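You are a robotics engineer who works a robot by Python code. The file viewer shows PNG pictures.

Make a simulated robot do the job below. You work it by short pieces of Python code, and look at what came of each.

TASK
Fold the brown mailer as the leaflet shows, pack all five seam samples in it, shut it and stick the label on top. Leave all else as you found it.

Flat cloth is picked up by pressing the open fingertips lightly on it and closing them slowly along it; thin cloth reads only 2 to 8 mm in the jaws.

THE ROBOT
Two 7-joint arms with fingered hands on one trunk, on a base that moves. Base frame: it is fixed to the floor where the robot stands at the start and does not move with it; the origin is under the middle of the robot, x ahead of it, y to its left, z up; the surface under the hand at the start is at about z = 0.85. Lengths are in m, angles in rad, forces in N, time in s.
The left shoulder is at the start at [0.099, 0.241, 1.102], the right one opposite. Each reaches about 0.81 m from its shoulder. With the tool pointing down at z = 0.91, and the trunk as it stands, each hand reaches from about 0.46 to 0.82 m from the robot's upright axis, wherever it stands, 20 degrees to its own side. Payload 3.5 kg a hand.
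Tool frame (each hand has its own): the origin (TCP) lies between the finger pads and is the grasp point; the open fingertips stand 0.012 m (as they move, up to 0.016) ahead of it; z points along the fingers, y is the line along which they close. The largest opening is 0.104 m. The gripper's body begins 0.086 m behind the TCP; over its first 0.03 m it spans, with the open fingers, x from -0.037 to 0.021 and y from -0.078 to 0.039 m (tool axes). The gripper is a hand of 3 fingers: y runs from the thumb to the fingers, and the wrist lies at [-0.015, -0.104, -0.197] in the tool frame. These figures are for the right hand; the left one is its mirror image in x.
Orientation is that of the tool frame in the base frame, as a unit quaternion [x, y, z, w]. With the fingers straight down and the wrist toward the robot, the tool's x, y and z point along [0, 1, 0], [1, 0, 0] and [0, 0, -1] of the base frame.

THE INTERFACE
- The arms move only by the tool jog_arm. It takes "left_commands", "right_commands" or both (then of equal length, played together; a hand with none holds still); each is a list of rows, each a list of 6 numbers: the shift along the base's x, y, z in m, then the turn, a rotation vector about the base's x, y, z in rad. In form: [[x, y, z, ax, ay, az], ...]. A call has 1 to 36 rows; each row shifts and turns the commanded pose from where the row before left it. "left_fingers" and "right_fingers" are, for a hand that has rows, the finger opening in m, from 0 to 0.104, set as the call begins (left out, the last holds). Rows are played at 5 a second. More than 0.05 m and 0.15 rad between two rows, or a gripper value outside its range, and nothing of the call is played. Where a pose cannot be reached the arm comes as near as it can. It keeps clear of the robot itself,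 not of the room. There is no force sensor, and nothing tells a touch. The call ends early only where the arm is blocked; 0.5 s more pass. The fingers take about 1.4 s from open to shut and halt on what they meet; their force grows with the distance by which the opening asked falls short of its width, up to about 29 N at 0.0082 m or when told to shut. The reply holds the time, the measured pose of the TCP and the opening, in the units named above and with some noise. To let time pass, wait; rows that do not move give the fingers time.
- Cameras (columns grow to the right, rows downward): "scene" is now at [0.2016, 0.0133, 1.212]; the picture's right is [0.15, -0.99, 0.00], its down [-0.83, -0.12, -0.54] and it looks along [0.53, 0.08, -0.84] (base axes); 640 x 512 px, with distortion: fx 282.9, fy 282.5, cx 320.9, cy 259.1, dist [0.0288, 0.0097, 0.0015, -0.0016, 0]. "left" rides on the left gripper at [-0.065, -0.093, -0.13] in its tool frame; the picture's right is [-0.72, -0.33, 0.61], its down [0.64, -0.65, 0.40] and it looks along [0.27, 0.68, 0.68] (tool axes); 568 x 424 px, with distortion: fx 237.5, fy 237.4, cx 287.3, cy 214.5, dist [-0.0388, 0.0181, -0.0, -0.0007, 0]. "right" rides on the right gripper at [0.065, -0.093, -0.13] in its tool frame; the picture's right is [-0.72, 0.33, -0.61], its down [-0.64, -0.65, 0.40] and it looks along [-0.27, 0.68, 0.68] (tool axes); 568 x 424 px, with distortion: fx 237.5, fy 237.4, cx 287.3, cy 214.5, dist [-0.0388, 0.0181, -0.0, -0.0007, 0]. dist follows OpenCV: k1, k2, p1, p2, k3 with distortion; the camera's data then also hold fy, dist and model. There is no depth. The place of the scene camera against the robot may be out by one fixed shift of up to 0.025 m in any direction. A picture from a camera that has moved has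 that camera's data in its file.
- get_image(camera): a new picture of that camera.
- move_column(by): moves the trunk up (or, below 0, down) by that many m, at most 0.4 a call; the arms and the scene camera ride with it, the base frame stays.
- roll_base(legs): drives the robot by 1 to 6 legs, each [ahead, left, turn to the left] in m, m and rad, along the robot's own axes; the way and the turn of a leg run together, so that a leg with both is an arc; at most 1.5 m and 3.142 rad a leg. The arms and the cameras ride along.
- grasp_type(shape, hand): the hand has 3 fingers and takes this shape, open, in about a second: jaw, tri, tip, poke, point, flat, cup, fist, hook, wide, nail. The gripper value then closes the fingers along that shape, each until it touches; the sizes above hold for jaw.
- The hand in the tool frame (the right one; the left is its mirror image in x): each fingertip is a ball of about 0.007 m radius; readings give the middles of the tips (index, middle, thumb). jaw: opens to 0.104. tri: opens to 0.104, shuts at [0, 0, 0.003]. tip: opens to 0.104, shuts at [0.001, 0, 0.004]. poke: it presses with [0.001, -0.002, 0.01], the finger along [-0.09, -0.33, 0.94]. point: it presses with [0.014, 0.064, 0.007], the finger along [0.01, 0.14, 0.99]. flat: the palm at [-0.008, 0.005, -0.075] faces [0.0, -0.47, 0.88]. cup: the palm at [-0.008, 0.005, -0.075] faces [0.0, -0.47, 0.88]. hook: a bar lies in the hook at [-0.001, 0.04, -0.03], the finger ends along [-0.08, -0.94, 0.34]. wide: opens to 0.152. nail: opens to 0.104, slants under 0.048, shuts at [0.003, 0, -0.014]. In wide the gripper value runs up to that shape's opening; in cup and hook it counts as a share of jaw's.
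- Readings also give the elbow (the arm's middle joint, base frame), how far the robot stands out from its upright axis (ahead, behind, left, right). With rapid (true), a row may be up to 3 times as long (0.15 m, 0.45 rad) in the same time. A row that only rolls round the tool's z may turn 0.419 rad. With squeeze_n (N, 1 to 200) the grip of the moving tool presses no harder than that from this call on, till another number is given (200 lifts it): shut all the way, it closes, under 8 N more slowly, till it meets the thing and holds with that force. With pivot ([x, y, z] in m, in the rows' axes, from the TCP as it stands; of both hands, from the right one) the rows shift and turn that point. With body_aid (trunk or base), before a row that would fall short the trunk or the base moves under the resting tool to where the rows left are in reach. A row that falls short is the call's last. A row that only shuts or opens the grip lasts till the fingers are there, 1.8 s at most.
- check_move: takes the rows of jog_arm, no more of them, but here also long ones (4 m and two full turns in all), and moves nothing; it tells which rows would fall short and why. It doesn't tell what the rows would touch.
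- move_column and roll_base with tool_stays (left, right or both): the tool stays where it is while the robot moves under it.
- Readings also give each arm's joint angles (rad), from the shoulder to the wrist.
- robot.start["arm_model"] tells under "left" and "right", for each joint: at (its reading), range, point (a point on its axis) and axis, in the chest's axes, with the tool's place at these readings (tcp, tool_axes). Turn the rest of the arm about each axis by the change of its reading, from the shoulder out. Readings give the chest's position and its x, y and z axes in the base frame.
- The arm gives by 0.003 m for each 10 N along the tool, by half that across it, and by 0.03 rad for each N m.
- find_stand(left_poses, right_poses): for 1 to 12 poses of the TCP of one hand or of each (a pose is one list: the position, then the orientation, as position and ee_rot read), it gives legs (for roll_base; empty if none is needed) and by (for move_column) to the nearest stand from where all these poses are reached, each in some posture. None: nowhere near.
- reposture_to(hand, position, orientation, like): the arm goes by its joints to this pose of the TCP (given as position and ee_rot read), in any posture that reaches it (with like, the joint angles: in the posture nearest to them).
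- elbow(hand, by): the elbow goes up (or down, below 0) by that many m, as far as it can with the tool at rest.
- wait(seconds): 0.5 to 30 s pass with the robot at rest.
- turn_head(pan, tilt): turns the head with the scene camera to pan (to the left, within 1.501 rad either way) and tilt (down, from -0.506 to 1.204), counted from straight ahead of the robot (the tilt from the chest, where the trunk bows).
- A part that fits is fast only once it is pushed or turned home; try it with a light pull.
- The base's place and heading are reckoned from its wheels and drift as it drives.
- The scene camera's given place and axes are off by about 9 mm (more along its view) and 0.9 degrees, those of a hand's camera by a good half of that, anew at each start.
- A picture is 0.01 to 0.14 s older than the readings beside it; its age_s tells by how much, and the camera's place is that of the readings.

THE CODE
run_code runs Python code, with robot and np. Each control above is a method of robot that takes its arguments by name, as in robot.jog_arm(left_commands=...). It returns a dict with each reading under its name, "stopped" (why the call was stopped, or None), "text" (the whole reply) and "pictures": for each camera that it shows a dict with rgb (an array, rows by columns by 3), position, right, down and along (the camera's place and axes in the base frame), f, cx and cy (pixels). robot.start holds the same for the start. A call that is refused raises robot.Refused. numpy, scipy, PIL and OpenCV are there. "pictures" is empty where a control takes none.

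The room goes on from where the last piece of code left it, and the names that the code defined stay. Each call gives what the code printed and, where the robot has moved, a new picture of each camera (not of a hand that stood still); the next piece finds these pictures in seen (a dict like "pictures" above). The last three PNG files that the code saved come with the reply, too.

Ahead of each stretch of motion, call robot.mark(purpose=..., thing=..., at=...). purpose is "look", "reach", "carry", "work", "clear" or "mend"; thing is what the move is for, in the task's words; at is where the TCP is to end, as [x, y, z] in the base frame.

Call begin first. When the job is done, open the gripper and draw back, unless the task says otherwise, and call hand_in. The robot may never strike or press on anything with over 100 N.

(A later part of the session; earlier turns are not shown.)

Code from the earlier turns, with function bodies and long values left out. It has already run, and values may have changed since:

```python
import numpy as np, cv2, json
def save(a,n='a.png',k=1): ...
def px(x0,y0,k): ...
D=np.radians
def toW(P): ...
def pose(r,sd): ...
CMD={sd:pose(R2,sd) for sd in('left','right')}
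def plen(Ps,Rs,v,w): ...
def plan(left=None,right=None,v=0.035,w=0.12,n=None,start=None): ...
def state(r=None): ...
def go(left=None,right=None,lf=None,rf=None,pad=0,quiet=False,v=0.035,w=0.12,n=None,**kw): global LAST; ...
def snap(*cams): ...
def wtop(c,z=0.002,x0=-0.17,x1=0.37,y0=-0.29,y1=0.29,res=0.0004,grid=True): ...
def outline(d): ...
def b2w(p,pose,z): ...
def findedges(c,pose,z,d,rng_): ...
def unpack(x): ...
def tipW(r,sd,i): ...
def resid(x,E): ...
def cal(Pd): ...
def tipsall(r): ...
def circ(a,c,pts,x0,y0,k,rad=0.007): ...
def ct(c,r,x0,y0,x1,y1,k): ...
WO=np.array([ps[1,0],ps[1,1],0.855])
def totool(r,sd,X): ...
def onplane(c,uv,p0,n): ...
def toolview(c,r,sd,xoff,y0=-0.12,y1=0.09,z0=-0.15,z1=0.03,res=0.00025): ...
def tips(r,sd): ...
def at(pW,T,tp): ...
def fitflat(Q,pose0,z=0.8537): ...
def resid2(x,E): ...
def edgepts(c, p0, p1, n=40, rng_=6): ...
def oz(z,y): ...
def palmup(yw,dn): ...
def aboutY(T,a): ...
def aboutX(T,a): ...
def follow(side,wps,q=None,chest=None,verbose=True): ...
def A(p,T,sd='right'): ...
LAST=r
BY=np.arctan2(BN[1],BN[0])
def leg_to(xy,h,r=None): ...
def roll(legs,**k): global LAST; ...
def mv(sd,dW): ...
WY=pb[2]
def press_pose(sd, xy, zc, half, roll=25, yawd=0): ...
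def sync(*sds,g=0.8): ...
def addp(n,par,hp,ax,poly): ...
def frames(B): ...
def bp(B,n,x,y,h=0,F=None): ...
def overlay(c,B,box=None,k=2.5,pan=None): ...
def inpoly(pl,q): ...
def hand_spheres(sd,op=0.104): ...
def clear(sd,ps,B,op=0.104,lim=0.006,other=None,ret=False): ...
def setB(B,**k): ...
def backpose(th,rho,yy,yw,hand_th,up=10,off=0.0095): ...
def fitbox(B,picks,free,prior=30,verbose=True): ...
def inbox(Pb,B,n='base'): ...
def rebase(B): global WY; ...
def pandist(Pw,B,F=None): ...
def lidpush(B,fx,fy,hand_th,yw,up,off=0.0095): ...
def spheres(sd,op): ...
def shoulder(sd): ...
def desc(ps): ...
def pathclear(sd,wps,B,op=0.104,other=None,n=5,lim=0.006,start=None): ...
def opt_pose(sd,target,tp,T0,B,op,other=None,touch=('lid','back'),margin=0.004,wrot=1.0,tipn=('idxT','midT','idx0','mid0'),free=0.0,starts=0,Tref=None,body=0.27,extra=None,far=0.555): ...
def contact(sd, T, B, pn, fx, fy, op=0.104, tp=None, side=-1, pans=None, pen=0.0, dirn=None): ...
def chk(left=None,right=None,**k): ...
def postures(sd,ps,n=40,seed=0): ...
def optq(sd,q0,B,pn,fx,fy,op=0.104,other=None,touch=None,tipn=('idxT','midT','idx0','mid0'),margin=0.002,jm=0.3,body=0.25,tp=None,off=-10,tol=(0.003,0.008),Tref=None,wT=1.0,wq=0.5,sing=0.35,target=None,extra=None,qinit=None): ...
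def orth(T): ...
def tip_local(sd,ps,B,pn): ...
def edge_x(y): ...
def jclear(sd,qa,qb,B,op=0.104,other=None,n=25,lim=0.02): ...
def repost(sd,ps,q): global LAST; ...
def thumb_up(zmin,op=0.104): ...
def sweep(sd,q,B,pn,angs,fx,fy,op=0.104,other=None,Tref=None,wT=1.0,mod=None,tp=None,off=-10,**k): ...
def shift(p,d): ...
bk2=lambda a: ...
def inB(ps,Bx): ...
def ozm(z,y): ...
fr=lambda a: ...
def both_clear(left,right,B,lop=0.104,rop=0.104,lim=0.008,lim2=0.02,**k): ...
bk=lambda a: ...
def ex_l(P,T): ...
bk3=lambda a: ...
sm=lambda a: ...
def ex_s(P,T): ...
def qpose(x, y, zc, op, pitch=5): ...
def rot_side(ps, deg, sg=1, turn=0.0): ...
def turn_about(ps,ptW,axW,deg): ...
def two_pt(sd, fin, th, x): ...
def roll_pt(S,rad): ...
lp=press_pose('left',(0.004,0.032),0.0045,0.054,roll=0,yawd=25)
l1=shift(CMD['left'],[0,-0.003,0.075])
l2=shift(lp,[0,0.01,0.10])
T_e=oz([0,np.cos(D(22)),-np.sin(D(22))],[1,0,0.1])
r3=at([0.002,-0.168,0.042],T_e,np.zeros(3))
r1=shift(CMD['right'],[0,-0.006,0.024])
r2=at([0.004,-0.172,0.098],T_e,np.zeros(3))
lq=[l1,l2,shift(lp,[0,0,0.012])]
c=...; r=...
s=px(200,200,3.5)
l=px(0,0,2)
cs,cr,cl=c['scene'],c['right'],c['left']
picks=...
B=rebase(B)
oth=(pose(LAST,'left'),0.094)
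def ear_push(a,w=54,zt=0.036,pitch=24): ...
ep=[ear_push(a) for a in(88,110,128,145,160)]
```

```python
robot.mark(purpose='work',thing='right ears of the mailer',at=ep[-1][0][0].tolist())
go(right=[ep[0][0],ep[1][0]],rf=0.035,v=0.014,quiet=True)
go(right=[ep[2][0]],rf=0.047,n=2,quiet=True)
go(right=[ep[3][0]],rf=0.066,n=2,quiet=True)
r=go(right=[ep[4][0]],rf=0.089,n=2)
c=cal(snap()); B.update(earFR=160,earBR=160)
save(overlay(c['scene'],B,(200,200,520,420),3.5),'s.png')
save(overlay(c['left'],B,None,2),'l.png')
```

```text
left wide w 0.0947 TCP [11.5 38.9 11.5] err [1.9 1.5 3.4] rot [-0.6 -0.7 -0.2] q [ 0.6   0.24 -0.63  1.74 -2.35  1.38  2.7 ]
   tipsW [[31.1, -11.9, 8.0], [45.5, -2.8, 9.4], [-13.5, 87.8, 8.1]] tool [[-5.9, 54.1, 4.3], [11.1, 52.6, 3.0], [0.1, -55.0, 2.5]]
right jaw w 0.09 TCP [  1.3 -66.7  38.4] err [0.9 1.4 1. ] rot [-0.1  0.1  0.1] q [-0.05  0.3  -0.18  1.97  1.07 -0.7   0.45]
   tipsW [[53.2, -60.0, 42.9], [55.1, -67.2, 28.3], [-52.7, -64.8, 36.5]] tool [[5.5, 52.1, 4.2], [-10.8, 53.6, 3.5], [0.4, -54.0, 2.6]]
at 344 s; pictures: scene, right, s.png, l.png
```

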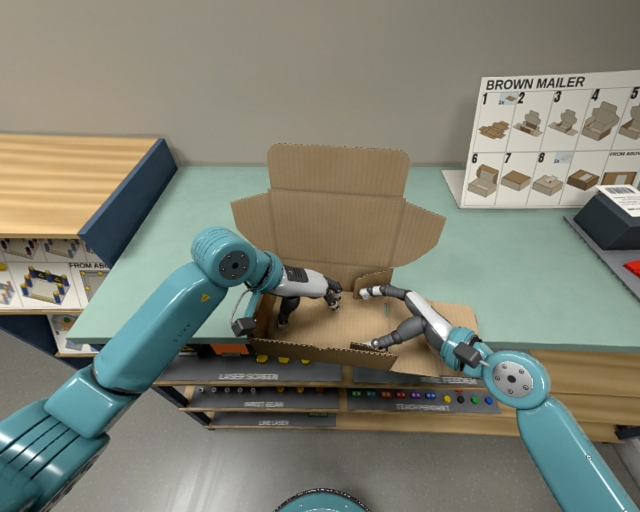

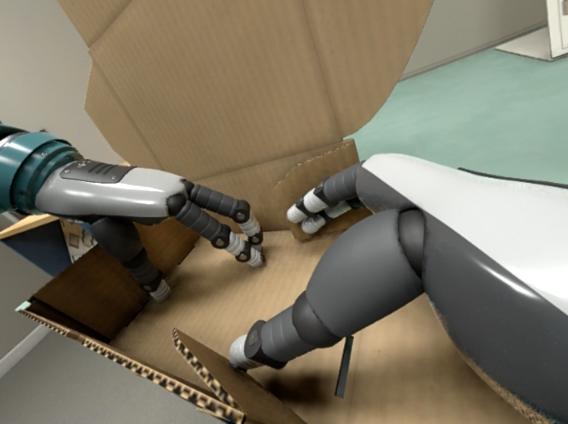

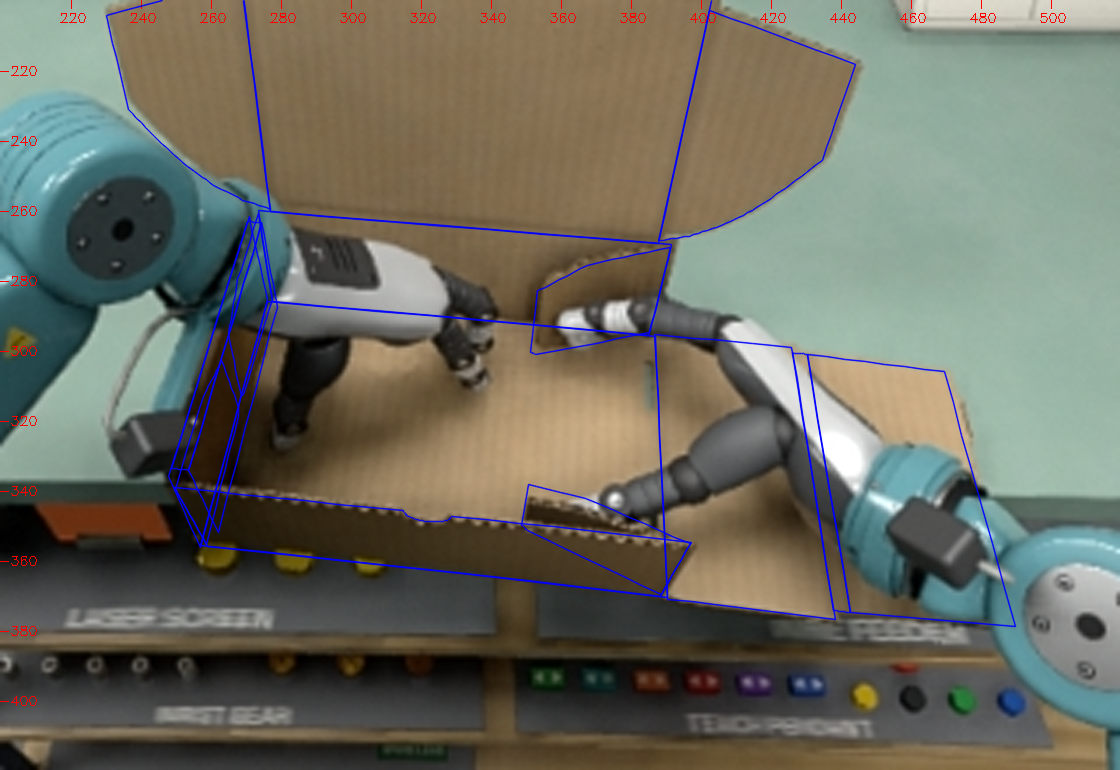

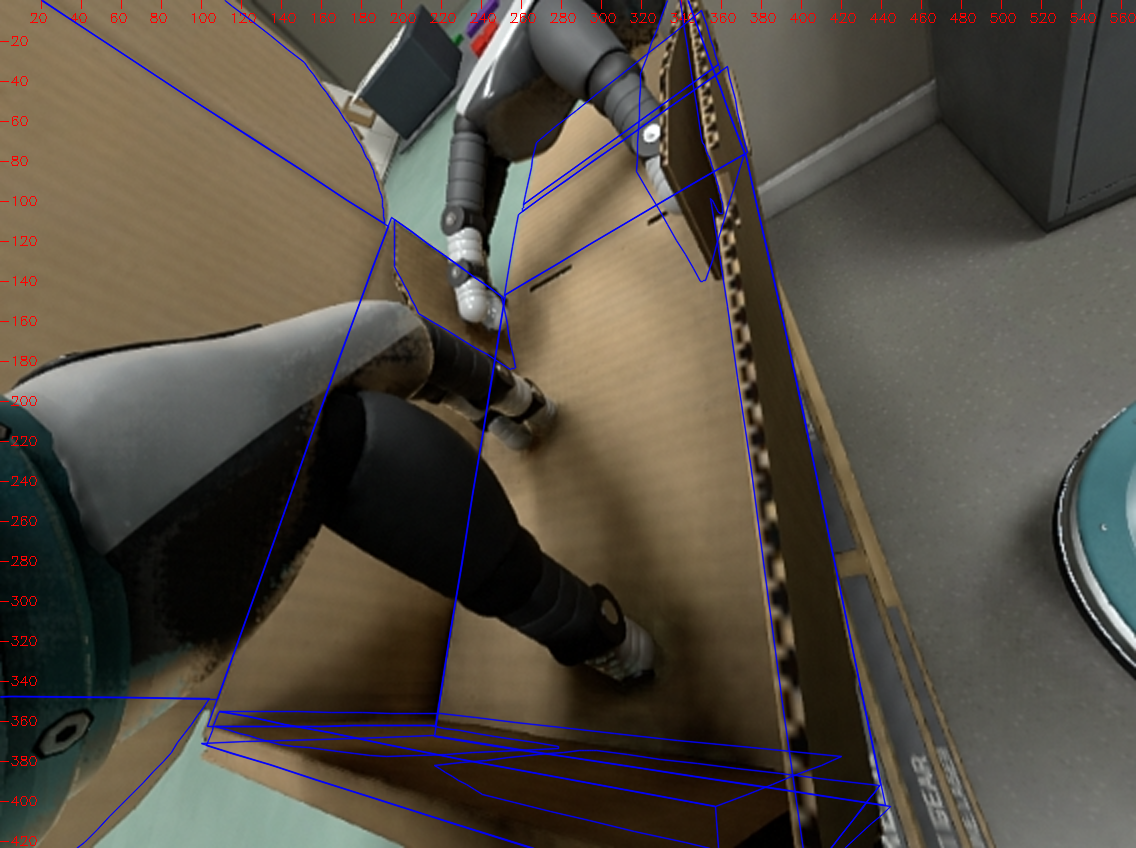

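```python
B.update(earFR=95,earBR=95); print([round(edge_x(y),3) for y in(-.28,-.2,-.12,0)])
TPR=np.array([0.006,0.059,0.0035])
TrS=[oz([0.1,0.97,0.24],[1,-0.1,0]),oz([0.1,0.97,0.2],[1,-0.1,0]),oz([0.1,0.99,0.08],[1,-0.1,0.02]),oz([0.05,0.97,-0.2],[0.97,0,0.15]),oz([0,0.8,-0.6],[0.85,0.3,0.4]),oz([0,0.62,-0.78],[0.55,0.6,0.48])]
angs=[0,15,30,50,70,88]
def ex_r(P,T):
    t=toW(P+T@np.array([0,-0.059,0.002])); e=edge_x(t[1])
    return [max(0,min(0.018-t[2],t[0]-(e-0.018)))/0.002]
sr,qe=sweep('right',np.array(LAST['right_joint angles']),B,'sideR',angs,[-48,-48,-46,-40,-28,-15],-181,other=oth,Tref=TrS,wT=6,wq=0.2,margin=0.003,tp=TPR,off=-8.5,tol=(0.002,0.004),extra=ex_r)
e1=at([0.0,-0.155,0.042],ep[0][0][1],np.zeros(3))
Tm=oz([0.1,0.97,-0.2],[1,-0.1,0.02])
e2=at([-0.105,-0.18,0.035],Tm,TPR); e3=shift(sr[0],[-0.055,0,-0.012]); e4=shift(sr[0],[0,0,-0.009])
pathclear('right',[e2,e3,e4],B,start=e1,other=oth,lim=0.008); follow('right',[e1,e2,e3,e4]+sr)
r=chk(right=[e1,e2,e3,e4]+sr[:3],v=0.022,w=0.1)
```

```text
[np.float64(-0.003), np.float64(-0.011), np.float64(-0.019), np.float64(-0.031)]
0 0.1 ('P', [-107.0, -177.0, -13.0], 'z', [0.1, 0.96, 0.27], 'y', [0.99, -0.1, -0.01]) [-0.29  0.    0.33  1.43  2.16 -1.27 -0.47] [ -48. -181.   -9.] [('sideR', 'idxT', 0.1), ('stripR', 'idx1', 2.8), ('innerR', 'idx1', 4.2)]
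15 0.0 ('P', [-107.0, -177.0, 4.0], 'z', [0.1, 0.97, 0.2], 'y', [0.99, -0.1, -0.0]) [-0.35  0.01  0.33  1.58  2.11 -1.2  -0.41] [ -48. -181.   -9.] [('sideR', 'idxT', -0.5), ('stripR', 'idx0', 4.4)]
30 0.0 ('P', [-105.0, -174.0, 20.0], 'z', [0.1, 0.99, 0.08], 'y', [0.99, -0.1, 0.02]) [-0.41  0.03  0.32  1.75  2.01 -1.1  -0.35] [ -46. -181.   -9.] [('sideR', 'idxT', -0.5), ('stripR', 'idx0', 5.5)]
50 0.0 ('P', [-98.0, -168.0, 32.0], 'z', [0.05, 0.98, -0.2], 'y', [0.99, -0.02, 0.16]) [-0.42  0.1   0.3   1.94  1.8  -1.02 -0.34] [ -40. -181.   -9.] [('sideR', 'idxT', -0.5), ('stripR', 'idx0', 5.9)]
70 0.0 ('P', [-76.0, -170.0, 34.0], 'z', [-0.0, 0.8, -0.6], 'y', [0.86, 0.3, 0.41]) [-0.31  0.27  0.25  2.05  1.57 -1.05 -0.51] [ -28. -181.   -9.] [('sideR', 'idxT', -0.5), ('stripR', 'idx0', 5.0)]
88 0.0 ('P', [-44.0, -170.0, 37.0], 'z', [0.0, 0.62, -0.78], 'y', [0.58, 0.64, 0.51]) [-0.09  0.4   0.15  1.98  1.54 -1.18 -0.77] [ -15. -181.   -9.] [('sideR', 'idxT', -0.5), ('stripR', 'idx0', 5.3)]
[-0.13  0.49 -0.01  1.95  1.42 -0.71  0.27] 0.0 elbow [-0.38 -0.41  0.11] wrist [-0.1  -0.34  0.11]
[-0.73  0.21  0.24  2.09  1.97 -0.8  -0.39] 0.0 elbow [-0.55 -0.35  0.16] wrist [-0.29 -0.36  0.05]
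[-0.44  0.08  0.21  1.43  2.34 -1.27 -0.64] 0.0 elbow [-0.48 -0.31  0.1 ] wrist [-0.29 -0.35 -0.09]
[-0.3   0.11  0.19  1.38  2.32 -1.2  -0.58] 0.0001 elbow [-0.44 -0.31  0.09] wrist [-0.23 -0.35 -0.09]
[-0.32  0.11  0.19  1.43  2.32 -1.18 -0.55] 0.0 elbow [-0.45 -0.31  0.09] wrist [-0.23 -0.35 -0.08]
[-0.38  0.13  0.19  1.58  2.27 -1.09 -0.5 ] 0.0 elbow [-0.47 -0.32  0.1 ] wrist [-0.23 -0.36 -0.05]
[-0.44  0.17  0.19  1.75  2.18 -0.96 -0.45] 0.0001 elbow [-0.48 -0.34  0.11] wrist [-0.23 -0.36 -0.01]
[-0.47  0.28  0.17  1.94  1.97 -0.83 -0.42] 0.0002 elbow [-0.48 -0.37  0.11] wrist [-0.21 -0.36  0.04]
[-0.35  0.47  0.12  2.05  1.7  -0.83 -0.53] 0.0 elbow [-0.43 -0.41  0.12] wrist [-0.16 -0.37  0.1 ]
[-0.11  0.59  0.02  1.98  1.66 -0.98 -0.78] 0.0 elbow [-0.36 -0.44  0.12] wrist [-0.09 -0.37  0.13]
every row is in reach
at 344 s; pictures: scene
```

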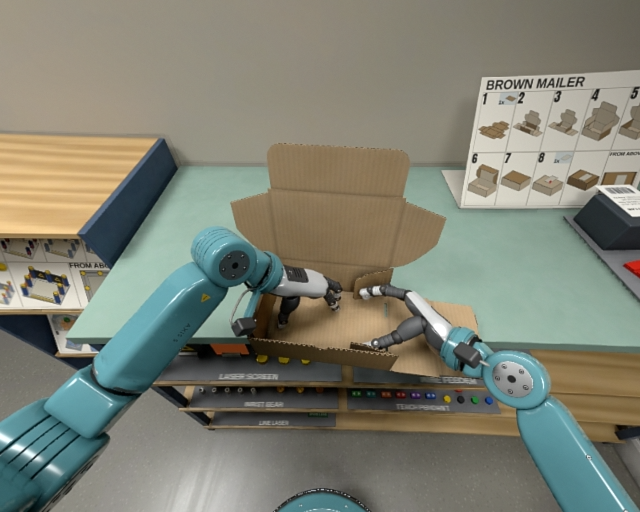

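```python
robot.mark(purpose='reach',thing='right side flap of the mailer',at=e4[0].tolist())
go(right=[e1],v=0.02,quiet=True)
r=go(right=[e2,e3,e4],rf=0.104,v=0.022,w=0.1); print([k for k in r if 'reach' in k])
c=cal(snap())
save(overlay(c['scene'],B,(250,220,520,420),4),'s.png')
save(overlay(c['left'],B,(150,0,420,220),4),'l.png')
save(overlay(c['right'],B,None,2),'r.png')
```

```text
left wide w 0.0947 TCP [11.5 38.9 11.4] err [1.9 1.5 3.3] rot [-0.6 -0.7 -0.2] q [ 0.6   0.24 -0.63  1.74 -2.35  1.38  2.7 ]
   tipsW [[31.1, -11.9, 7.9], [45.5, -2.8, 9.3], [-13.5, 87.8, 8.0]] tool [[-5.9, 54.1, 4.3], [11.1, 52.6, 3.0], [0.1, -55.0, 2.5]]
right jaw w 0.0978 TCP [-106.1 -176.8  -22.5] err [ 0.8  0.1 -0.2] rot [-0.3 -0.1  0.1] q [-0.31  0.18  0.1   1.37  2.43 -1.15 -0.64]
   tipsW [[-48.8, -180.6, -16.5], [-47.1, -176.6, -32.1], [-164.8, -169.3, -21.4]] tool [[5.5, 57.4, 3.5], [-10.6, 58.7, 3.4], [0.4, -59.2, 1.8]]
[]
at 352 s; pictures: scene, right, s.png, l.png, r.png
```

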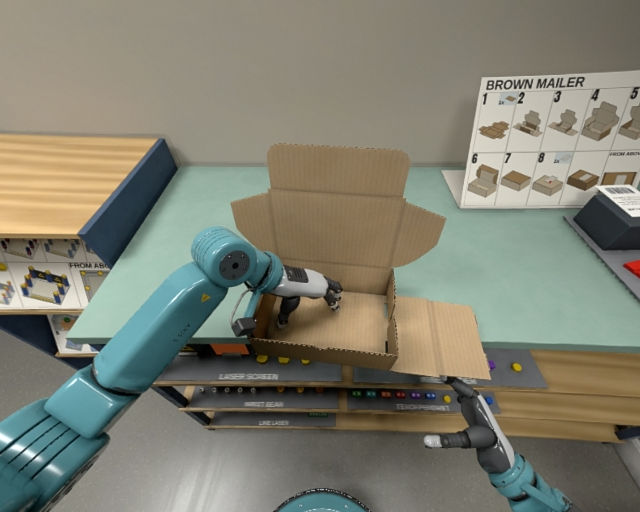

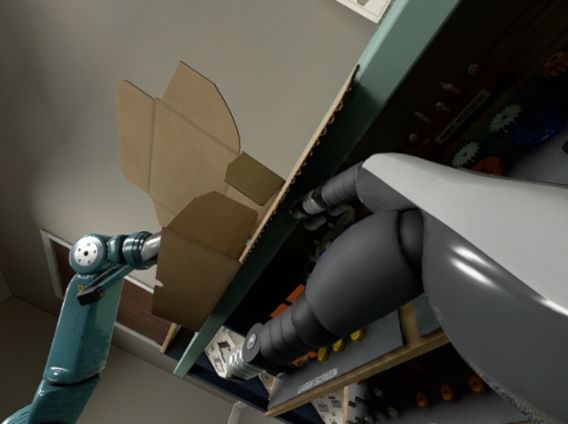

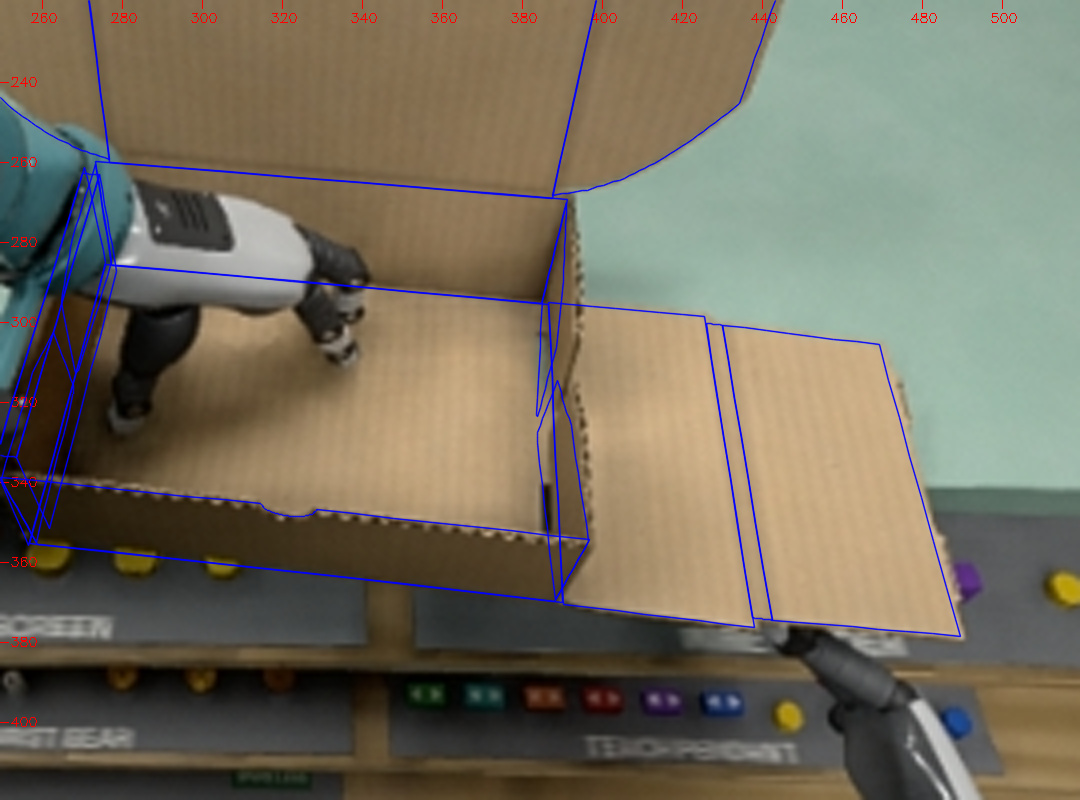

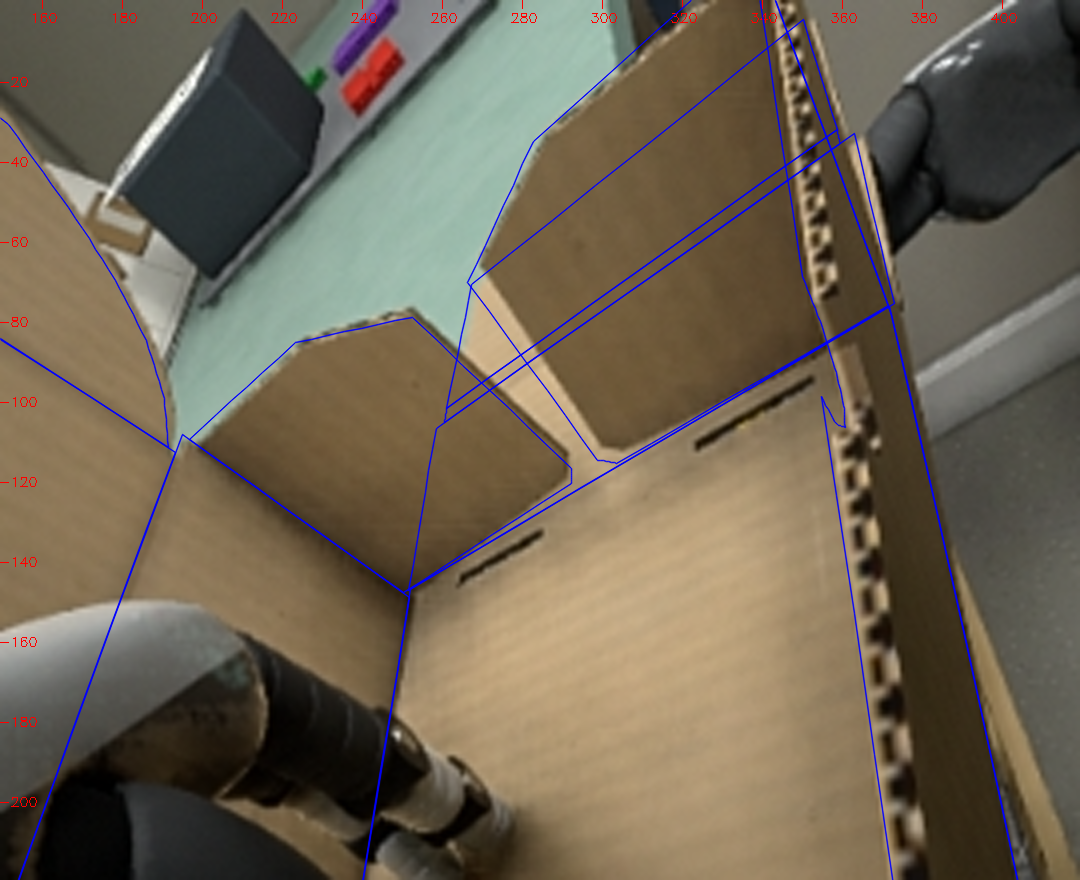

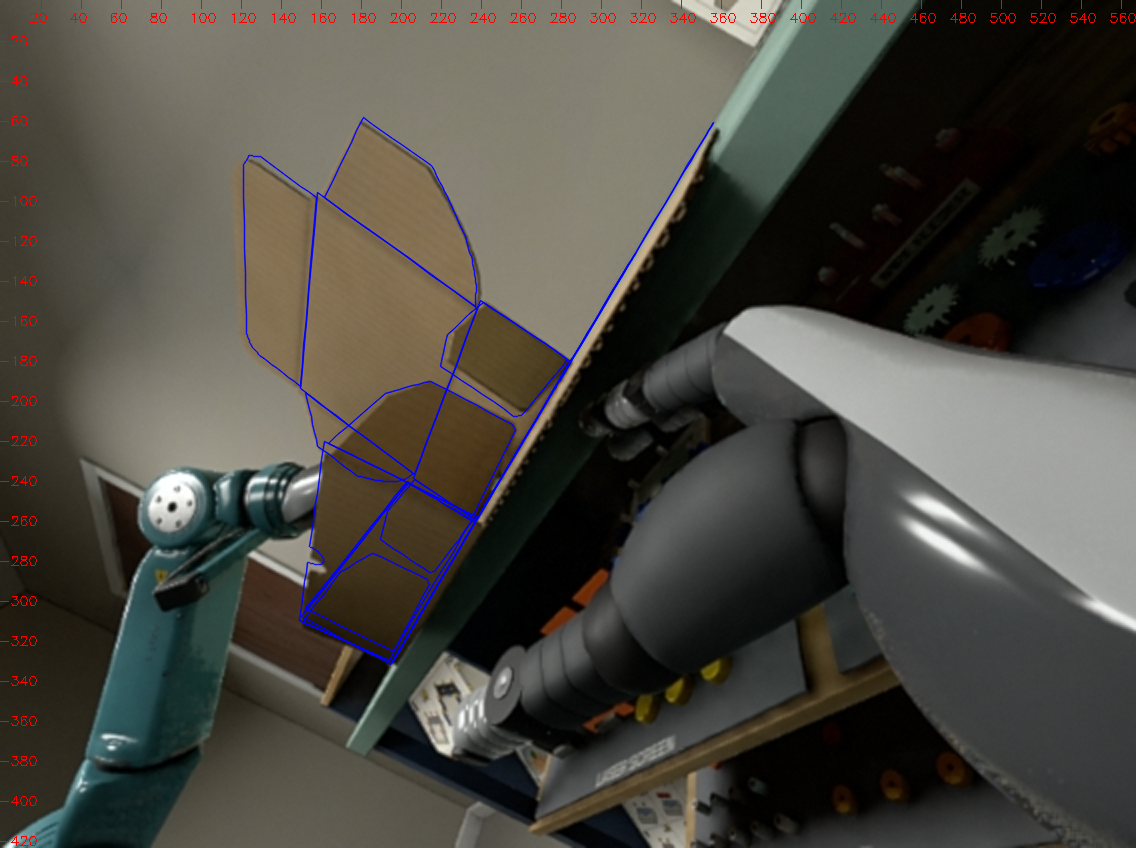

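```python
B.update(earFR=91,earBR=89)
lp=shift(lp,[0,0,-0.002])
robot.mark(purpose='work',thing='right side wall of the mailer',at=sr[-1][0].tolist())
go(left=[lp],right=[sr[0]],n=2,quiet=True)
r=go(right=sr[1:4],v=0.01,w=0.08)
c=cal(snap()); B.update(sideR=50)
save(overlay(c['scene'],B,(250,220,520,420),4),'s.png')
```

```text
left wide w 0.0946 TCP [11.7 38.7 11.1] err [2.  1.3 5. ] rot [-0.5 -0.8 -0.1] q [ 0.6   0.24 -0.63  1.74 -2.35  1.38  2.7 ]
   tipsW [[31.3, -12.1, 7.6], [45.9, -3.3, 8.7], [-13.5, 87.5, 7.7]] tool [[-5.9, 54.1, 4.3], [11.1, 53.0, 3.3], [0.1, -55.0, 2.5]]
right jaw w 0.099 TCP [ -96.9 -166.5   32.7] err [0.6 1.6 0.9] rot [-0.   0.2  0.1] q [-0.48  0.41  0.08  1.94  2.11 -0.7  -0.5 ]
   tipsW [[-39.4, -162.1, 48.0], [-37.2, -166.3, 30.7], [-155.4, -163.6, 23.7]] tool [[7.3, 59.1, 3.9], [-10.6, 58.7, 3.4], [0.4, -59.2, 1.8]]
at 356 s; pictures: scene, right, s.png
```

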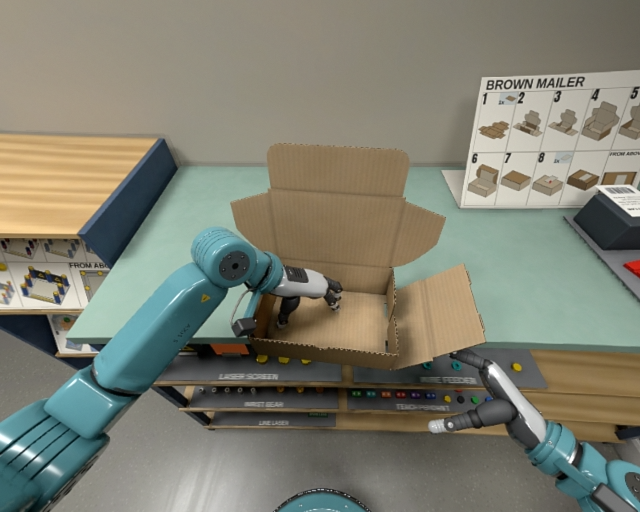

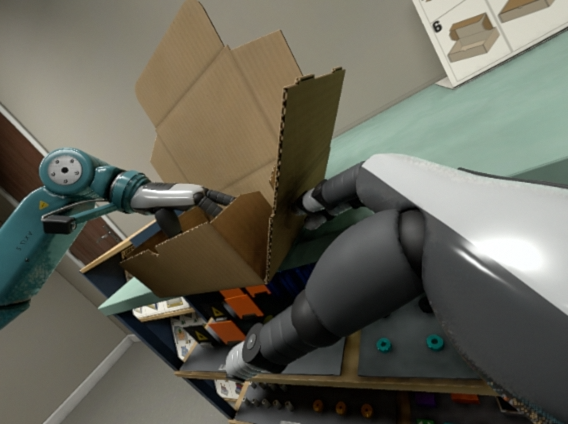

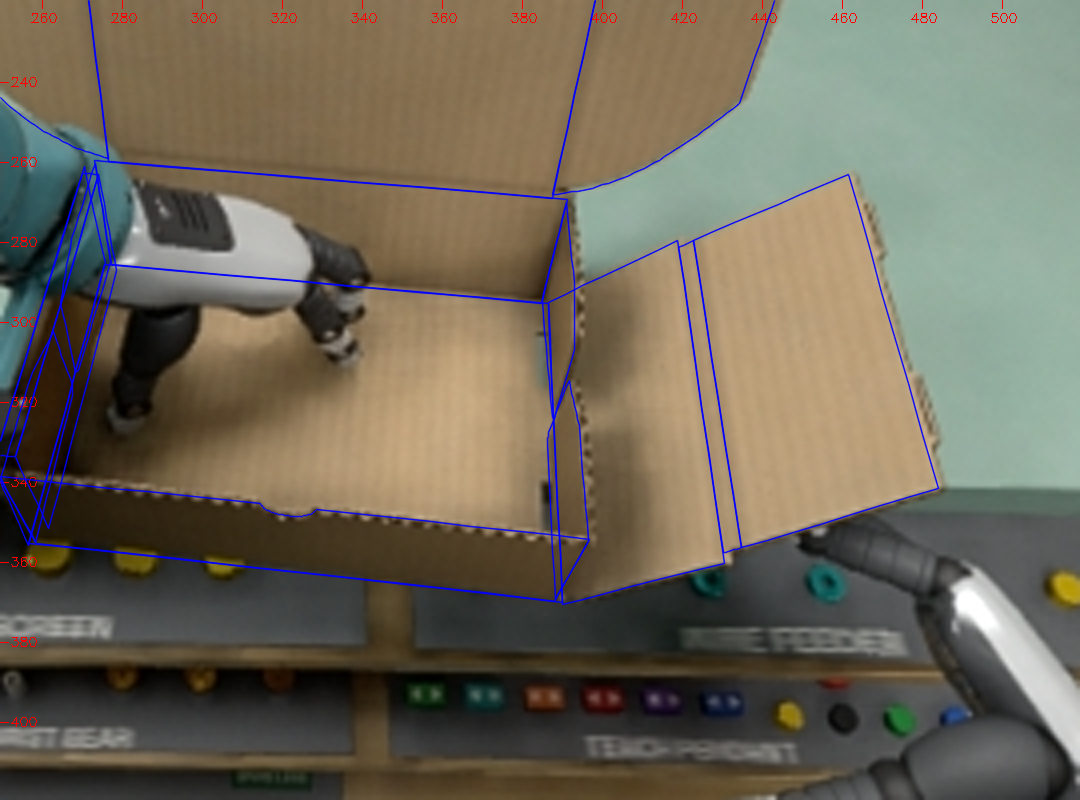

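```python
robot.mark(purpose='work',thing='right side wall of the mailer',at=sr[-1][0].tolist())
r=go(right=sr[4:],v=0.01,w=0.09)
c=cal(snap()); B.update(sideR=88)
save(overlay(c['scene'],B,(250,200,520,420),4),'s.png')
save(overlay(c['right'],B,None,2),'r.png')
save(overlay(c['left'],B,(150,0,420,220),4),'l.png')
st=[dict(stripR=0,innerR=0,sideR=90),dict(stripR=7,innerR=3,sideR=91),dict(stripR=15,innerR=13,sideR=91),dict(stripR=26,innerR=25,sideR=91),dict(stripR=36,innerR=35,sideR=91)]
TrI=[oz([0,0.6,-0.8],[0.35,0.75,0.55]),oz([0,0.6,-0.8],[0.15,0.8,0.58]),oz([0,0.6,-0.8],[0,0.8,0.6]),oz([0,0.6,-0.8],[0,0.8,0.6]),oz([0,0.59,-0.81],[0,0.81,0.59])]
ir,qe=sweep('right',np.array(LAST['right_joint angles']),B,'innerR',st,[-4,0,2,2,2],[-208,-235,-255,-261,-261],other=oth,Tref=TrI,wT=6,wq=0.2,margin=0.002,off=-8.5,tol=(0.003,0.003),touch=('innerR','stripR','sideR'))
chk(right=ir,v=0.011,w=0.08);
```

```text
left wide w 0.0946 TCP [11.7 38.7 11.1] err [2.  1.3 5. ] rot [-0.5 -0.8 -0.1] q [ 0.6   0.24 -0.63  1.74 -2.35  1.38  2.7 ]
   tipsW [[31.3, -12.1, 7.6], [45.9, -3.3, 8.7], [-13.5, 87.5, 7.7]] tool [[-5.9, 54.1, 4.3], [11.1, 53.0, 3.3], [0.1, -55.0, 2.5]]
right jaw w 0.0955 TCP [ -42.7 -169.8   36.4] err [ 1.8 -0.1 -0.7] rot [-0.1  0.  -0.2] q [-0.1   0.71 -0.08  1.97  1.75 -0.85 -0.8 ]
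   tipsW [[-17.2, -131.1, 62.0], [0.3, -135.3, 59.5], [-77.6, -206.1, 5.3]] tool [[6.4, 52.4, 4.0], [-10.6, 58.7, 3.4], [0.4, -59.2, 1.8]]
{'stripR': 0, 'innerR': 0, 'sideR': 90} 0.2 ('P', [-25.0, -173.0, 63.0], 'z', [-0.02, 0.61, -0.79], 'y', [0.32, 0.76, 0.57]) [ 0.11  0.71 -0.11  1.85  1.87 -1.1  -1.03] [  -4. -208.  -10.] [('stripR', 'idxT', 2.2), ('innerR', 'idxT', -0.9)]
{'stripR': 7, 'innerR': 3, 'sideR': 91} 0.0 ('P', [-11.0, -165.0, 90.0], 'z', [-0.01, 0.6, -0.8], 'y', [0.14, 0.79, 0.59]) [ 0.26  0.7  -0.15  1.79  1.9  -1.22 -1.12] [   0. -235.   -9.] [('innerR', 'idxT', -0.6)]
{'stripR': 15, 'innerR': 13, 'sideR': 91} 0.0 ('P', [-1.0, -144.0, 105.0], 'z', [0.0, 0.6, -0.8], 'y', [0.0, 0.8, 0.6]) [ 0.38  0.66 -0.22  1.76  1.89 -1.28 -1.18] [   2. -255.   -9.] [('innerR', 'idxT', -0.5)]
{'stripR': 26, 'innerR': 25, 'sideR': 91} 0.0 ('P', [-0.0, -120.0, 98.0], 'z', [-0.0, 0.6, -0.8], 'y', [-0.0, 0.8, 0.6]) [ 0.39  0.61 -0.26  1.76  1.84 -1.25 -1.16] [   2. -261.   -9.] [('innerR', 'midT', -0.5)]
{'stripR': 36, 'innerR': 35, 'sideR': 91} 0.0 ('P', [-0.0, -108.0, 81.0], 'z', [-0.0, 0.59, -0.81], 'y', [0.0, 0.81, 0.59]) [ 0.4   0.58 -0.3   1.74  1.8  -1.23 -1.18] [   2. -261.   -9.] [('innerR', 'midT', -0.5)]
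every row is in reach
at 363 s; pictures: scene, right, s.png, r.png, l.png
```

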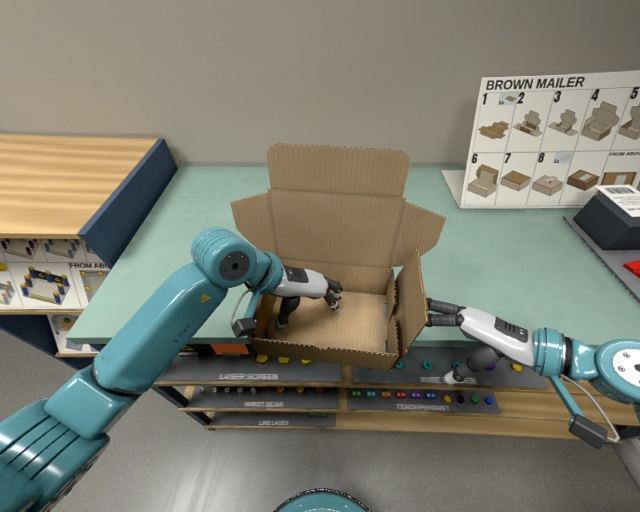

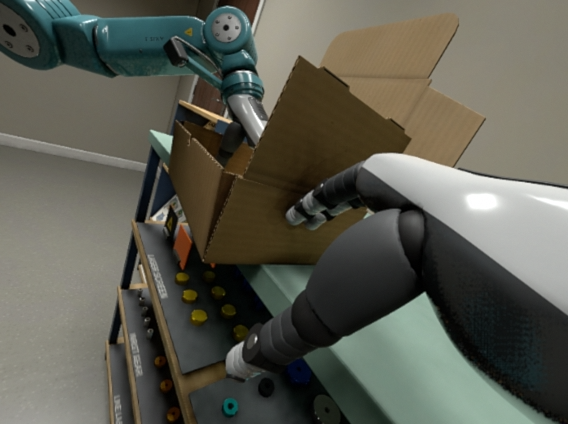

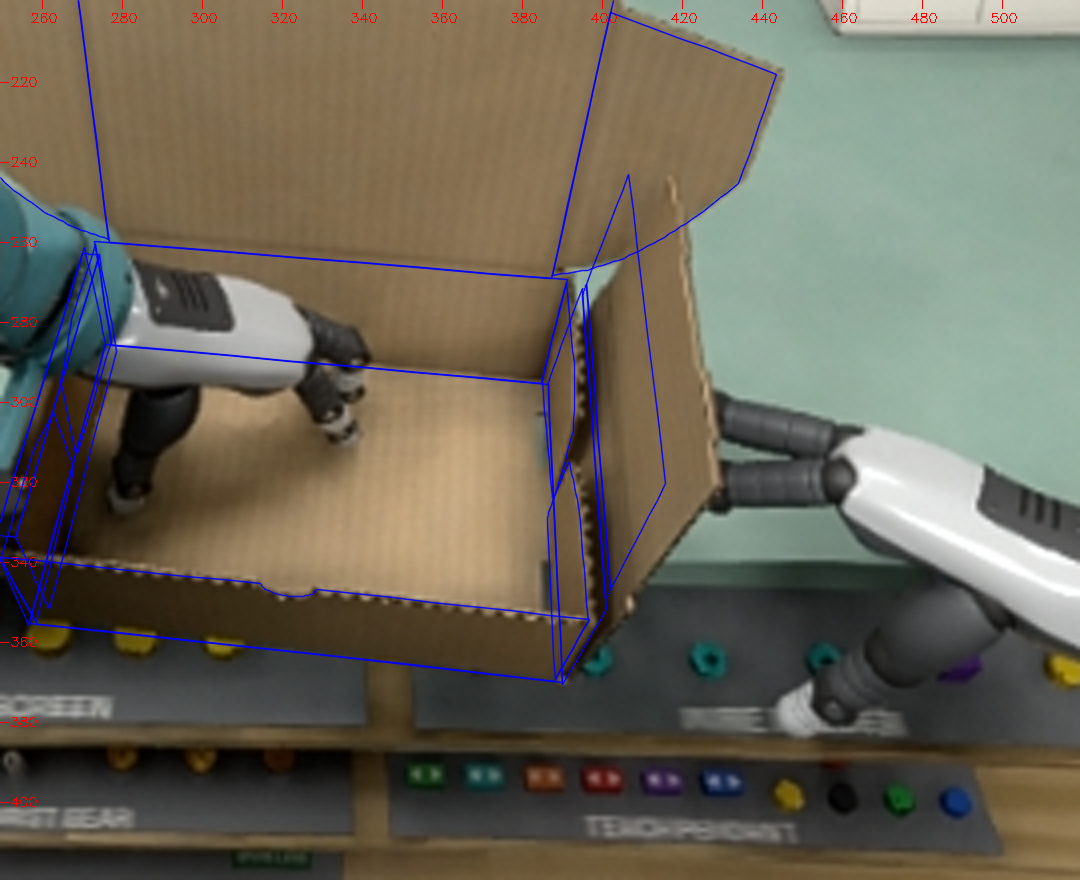

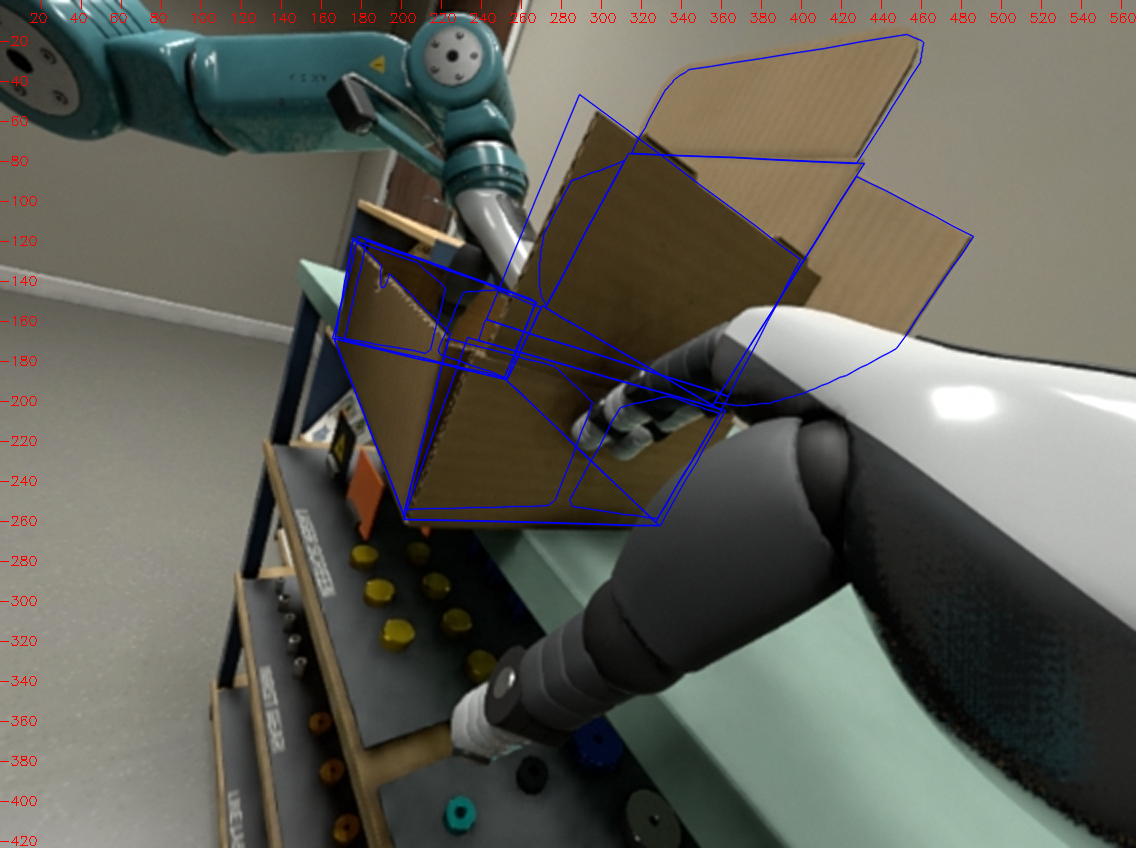

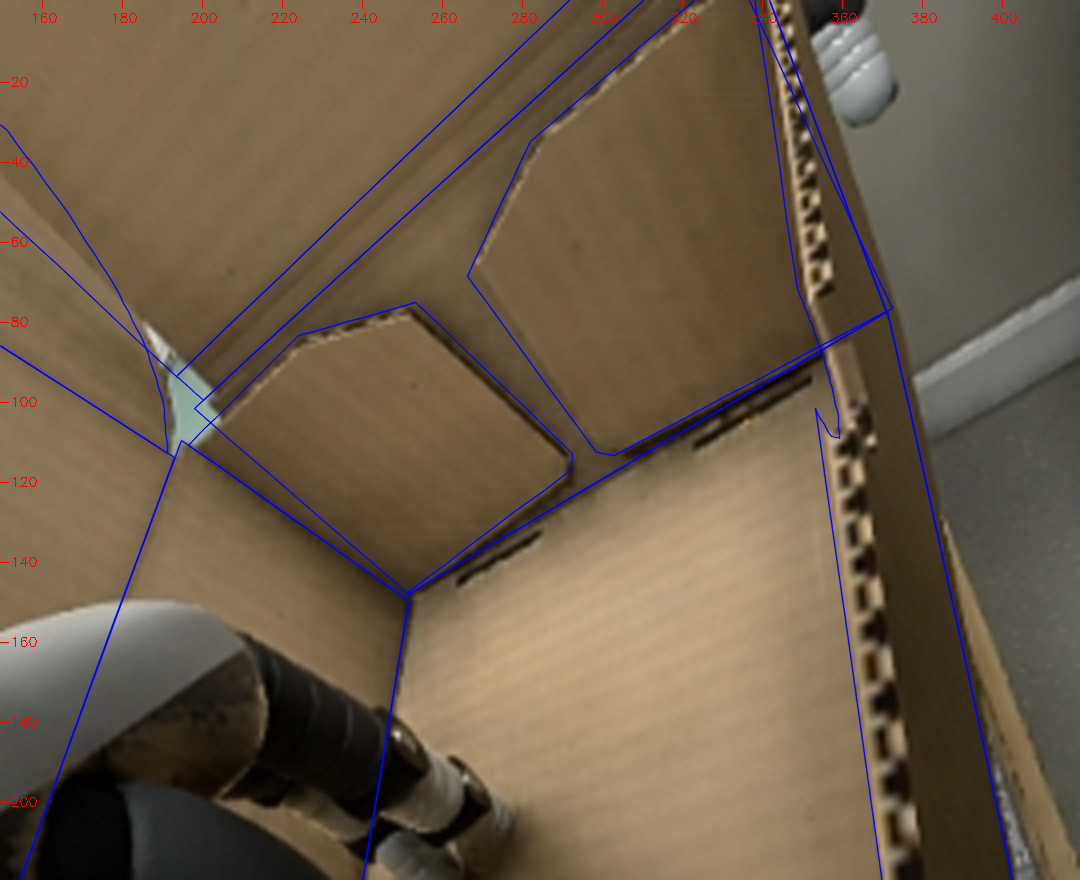

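```python
import inspect
print(state())
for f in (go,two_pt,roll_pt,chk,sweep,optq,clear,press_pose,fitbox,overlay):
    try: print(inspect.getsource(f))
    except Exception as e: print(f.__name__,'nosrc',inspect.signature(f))
print(B)
print(WO,WY)
```

```text
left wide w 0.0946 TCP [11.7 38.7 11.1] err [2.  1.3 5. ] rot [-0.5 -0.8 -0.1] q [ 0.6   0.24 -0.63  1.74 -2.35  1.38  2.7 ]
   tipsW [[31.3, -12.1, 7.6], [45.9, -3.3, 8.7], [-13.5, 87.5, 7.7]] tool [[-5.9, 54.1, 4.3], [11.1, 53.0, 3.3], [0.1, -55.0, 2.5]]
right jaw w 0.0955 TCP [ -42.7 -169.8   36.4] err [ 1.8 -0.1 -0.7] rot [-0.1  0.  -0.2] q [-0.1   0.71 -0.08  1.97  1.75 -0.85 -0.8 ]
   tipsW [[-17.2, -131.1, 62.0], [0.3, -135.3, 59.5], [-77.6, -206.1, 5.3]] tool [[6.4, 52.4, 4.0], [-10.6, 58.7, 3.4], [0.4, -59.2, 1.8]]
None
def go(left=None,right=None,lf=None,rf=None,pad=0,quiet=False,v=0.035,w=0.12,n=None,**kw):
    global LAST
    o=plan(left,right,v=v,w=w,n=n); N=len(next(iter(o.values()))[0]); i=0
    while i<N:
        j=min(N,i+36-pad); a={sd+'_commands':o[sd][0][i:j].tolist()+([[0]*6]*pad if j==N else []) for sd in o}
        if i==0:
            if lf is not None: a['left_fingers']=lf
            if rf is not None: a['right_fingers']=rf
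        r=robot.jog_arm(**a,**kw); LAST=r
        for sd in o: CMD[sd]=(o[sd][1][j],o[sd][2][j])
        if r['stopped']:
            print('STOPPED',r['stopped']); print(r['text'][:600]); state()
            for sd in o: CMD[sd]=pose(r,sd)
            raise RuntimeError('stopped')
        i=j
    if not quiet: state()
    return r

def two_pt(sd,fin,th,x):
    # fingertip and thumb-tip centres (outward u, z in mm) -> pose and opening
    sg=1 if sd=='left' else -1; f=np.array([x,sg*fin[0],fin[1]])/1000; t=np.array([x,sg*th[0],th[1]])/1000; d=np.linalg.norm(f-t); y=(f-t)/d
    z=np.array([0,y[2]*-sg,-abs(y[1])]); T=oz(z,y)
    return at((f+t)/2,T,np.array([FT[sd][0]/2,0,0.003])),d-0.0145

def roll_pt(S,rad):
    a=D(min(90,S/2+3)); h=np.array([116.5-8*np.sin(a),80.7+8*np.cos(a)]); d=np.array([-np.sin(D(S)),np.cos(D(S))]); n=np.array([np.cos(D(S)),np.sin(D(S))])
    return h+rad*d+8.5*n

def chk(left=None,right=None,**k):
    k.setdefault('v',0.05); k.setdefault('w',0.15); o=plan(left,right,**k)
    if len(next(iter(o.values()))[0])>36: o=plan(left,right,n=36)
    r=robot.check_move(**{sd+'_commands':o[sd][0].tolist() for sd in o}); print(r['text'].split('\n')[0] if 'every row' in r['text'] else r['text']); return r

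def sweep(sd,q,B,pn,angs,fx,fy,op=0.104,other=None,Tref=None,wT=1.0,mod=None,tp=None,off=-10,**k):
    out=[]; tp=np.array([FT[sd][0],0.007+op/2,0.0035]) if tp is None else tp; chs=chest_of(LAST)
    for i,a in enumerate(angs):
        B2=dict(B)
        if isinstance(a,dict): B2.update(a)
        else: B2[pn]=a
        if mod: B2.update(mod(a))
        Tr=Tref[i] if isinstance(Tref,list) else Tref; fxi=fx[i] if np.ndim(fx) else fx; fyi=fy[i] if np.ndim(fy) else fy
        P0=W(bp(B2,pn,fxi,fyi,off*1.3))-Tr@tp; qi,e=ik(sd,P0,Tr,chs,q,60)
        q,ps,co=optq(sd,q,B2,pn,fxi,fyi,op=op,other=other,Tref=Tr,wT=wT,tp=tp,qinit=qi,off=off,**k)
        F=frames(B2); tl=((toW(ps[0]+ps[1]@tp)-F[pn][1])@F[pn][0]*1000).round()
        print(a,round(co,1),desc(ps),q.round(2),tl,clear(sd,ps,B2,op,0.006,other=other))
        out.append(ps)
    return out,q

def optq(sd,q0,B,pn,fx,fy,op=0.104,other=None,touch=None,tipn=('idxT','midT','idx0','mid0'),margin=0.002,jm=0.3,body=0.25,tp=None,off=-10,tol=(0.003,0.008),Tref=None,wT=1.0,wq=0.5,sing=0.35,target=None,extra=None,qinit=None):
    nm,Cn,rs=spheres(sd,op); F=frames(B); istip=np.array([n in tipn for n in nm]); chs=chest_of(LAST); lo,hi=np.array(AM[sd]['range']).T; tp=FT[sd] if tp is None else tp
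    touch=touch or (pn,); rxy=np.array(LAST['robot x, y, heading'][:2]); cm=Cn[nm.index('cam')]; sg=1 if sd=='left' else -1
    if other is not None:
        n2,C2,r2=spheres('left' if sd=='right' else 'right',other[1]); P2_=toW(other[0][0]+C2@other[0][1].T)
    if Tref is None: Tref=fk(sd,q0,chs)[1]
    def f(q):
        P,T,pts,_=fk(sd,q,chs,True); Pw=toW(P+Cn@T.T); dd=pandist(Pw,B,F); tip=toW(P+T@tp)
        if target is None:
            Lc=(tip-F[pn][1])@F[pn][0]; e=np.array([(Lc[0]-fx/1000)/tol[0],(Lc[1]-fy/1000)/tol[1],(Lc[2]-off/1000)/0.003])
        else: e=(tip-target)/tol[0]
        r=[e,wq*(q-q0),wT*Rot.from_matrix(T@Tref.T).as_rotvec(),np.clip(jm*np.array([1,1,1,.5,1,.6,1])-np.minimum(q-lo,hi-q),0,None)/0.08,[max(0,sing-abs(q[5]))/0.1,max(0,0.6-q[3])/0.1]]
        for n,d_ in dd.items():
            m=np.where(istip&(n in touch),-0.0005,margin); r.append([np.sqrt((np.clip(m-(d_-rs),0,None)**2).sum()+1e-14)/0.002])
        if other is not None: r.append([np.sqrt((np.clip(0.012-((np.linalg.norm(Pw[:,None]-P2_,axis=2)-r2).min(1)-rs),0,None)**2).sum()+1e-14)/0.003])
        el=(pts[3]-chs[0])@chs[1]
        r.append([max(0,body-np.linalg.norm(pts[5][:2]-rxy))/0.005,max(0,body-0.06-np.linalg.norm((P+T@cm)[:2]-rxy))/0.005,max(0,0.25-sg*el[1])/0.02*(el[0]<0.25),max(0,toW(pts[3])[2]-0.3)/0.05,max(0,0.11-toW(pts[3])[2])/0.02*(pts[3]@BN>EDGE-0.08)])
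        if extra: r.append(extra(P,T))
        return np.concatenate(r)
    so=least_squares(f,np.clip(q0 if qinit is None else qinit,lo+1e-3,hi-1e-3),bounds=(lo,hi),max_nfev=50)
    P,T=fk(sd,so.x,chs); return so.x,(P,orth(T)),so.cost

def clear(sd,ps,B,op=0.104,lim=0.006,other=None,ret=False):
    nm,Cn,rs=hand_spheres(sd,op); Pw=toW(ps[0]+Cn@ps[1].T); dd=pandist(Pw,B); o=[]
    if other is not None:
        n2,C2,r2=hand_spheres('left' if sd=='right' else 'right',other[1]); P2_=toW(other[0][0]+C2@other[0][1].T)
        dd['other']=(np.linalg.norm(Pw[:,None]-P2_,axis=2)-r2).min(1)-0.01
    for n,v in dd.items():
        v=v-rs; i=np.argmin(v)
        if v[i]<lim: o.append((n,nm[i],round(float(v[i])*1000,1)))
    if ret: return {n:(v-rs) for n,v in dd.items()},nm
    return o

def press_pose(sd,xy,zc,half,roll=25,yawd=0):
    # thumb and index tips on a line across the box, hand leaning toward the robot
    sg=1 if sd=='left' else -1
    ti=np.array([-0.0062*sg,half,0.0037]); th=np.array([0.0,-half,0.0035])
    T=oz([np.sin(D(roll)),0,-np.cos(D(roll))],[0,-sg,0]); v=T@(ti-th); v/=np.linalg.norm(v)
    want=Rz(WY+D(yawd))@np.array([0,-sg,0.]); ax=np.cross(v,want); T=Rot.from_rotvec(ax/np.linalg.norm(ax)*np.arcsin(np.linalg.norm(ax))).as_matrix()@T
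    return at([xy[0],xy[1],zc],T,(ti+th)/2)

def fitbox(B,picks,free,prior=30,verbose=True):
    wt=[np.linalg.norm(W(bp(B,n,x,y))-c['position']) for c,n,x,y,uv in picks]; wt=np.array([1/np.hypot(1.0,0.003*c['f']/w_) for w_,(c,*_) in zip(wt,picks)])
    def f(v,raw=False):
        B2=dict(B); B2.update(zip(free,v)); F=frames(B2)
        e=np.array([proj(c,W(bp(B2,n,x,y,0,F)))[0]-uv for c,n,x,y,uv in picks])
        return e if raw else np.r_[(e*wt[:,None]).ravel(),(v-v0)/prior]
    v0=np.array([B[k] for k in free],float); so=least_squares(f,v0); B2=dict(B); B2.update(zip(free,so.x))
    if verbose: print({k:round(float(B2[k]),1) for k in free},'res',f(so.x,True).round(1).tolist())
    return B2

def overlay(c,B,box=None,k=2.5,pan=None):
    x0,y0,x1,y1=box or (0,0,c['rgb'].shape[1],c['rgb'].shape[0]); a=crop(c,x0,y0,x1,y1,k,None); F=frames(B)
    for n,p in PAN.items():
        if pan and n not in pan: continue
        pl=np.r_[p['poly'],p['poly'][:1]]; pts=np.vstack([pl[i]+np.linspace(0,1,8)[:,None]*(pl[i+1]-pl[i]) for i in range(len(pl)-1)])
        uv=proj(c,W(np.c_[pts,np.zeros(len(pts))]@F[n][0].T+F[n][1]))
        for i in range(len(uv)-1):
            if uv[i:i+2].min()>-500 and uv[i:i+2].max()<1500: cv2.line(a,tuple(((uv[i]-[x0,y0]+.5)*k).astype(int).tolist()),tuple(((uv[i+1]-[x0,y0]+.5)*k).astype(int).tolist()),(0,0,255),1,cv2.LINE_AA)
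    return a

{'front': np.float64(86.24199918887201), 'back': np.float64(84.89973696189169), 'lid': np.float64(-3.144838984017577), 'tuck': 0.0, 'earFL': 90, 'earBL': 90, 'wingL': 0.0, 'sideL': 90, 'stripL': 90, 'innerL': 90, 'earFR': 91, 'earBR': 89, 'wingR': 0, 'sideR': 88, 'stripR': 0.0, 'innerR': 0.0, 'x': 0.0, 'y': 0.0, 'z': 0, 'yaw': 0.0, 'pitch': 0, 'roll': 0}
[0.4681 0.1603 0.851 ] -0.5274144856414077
at 363 s; pictures: none, as the robot has not moved
```

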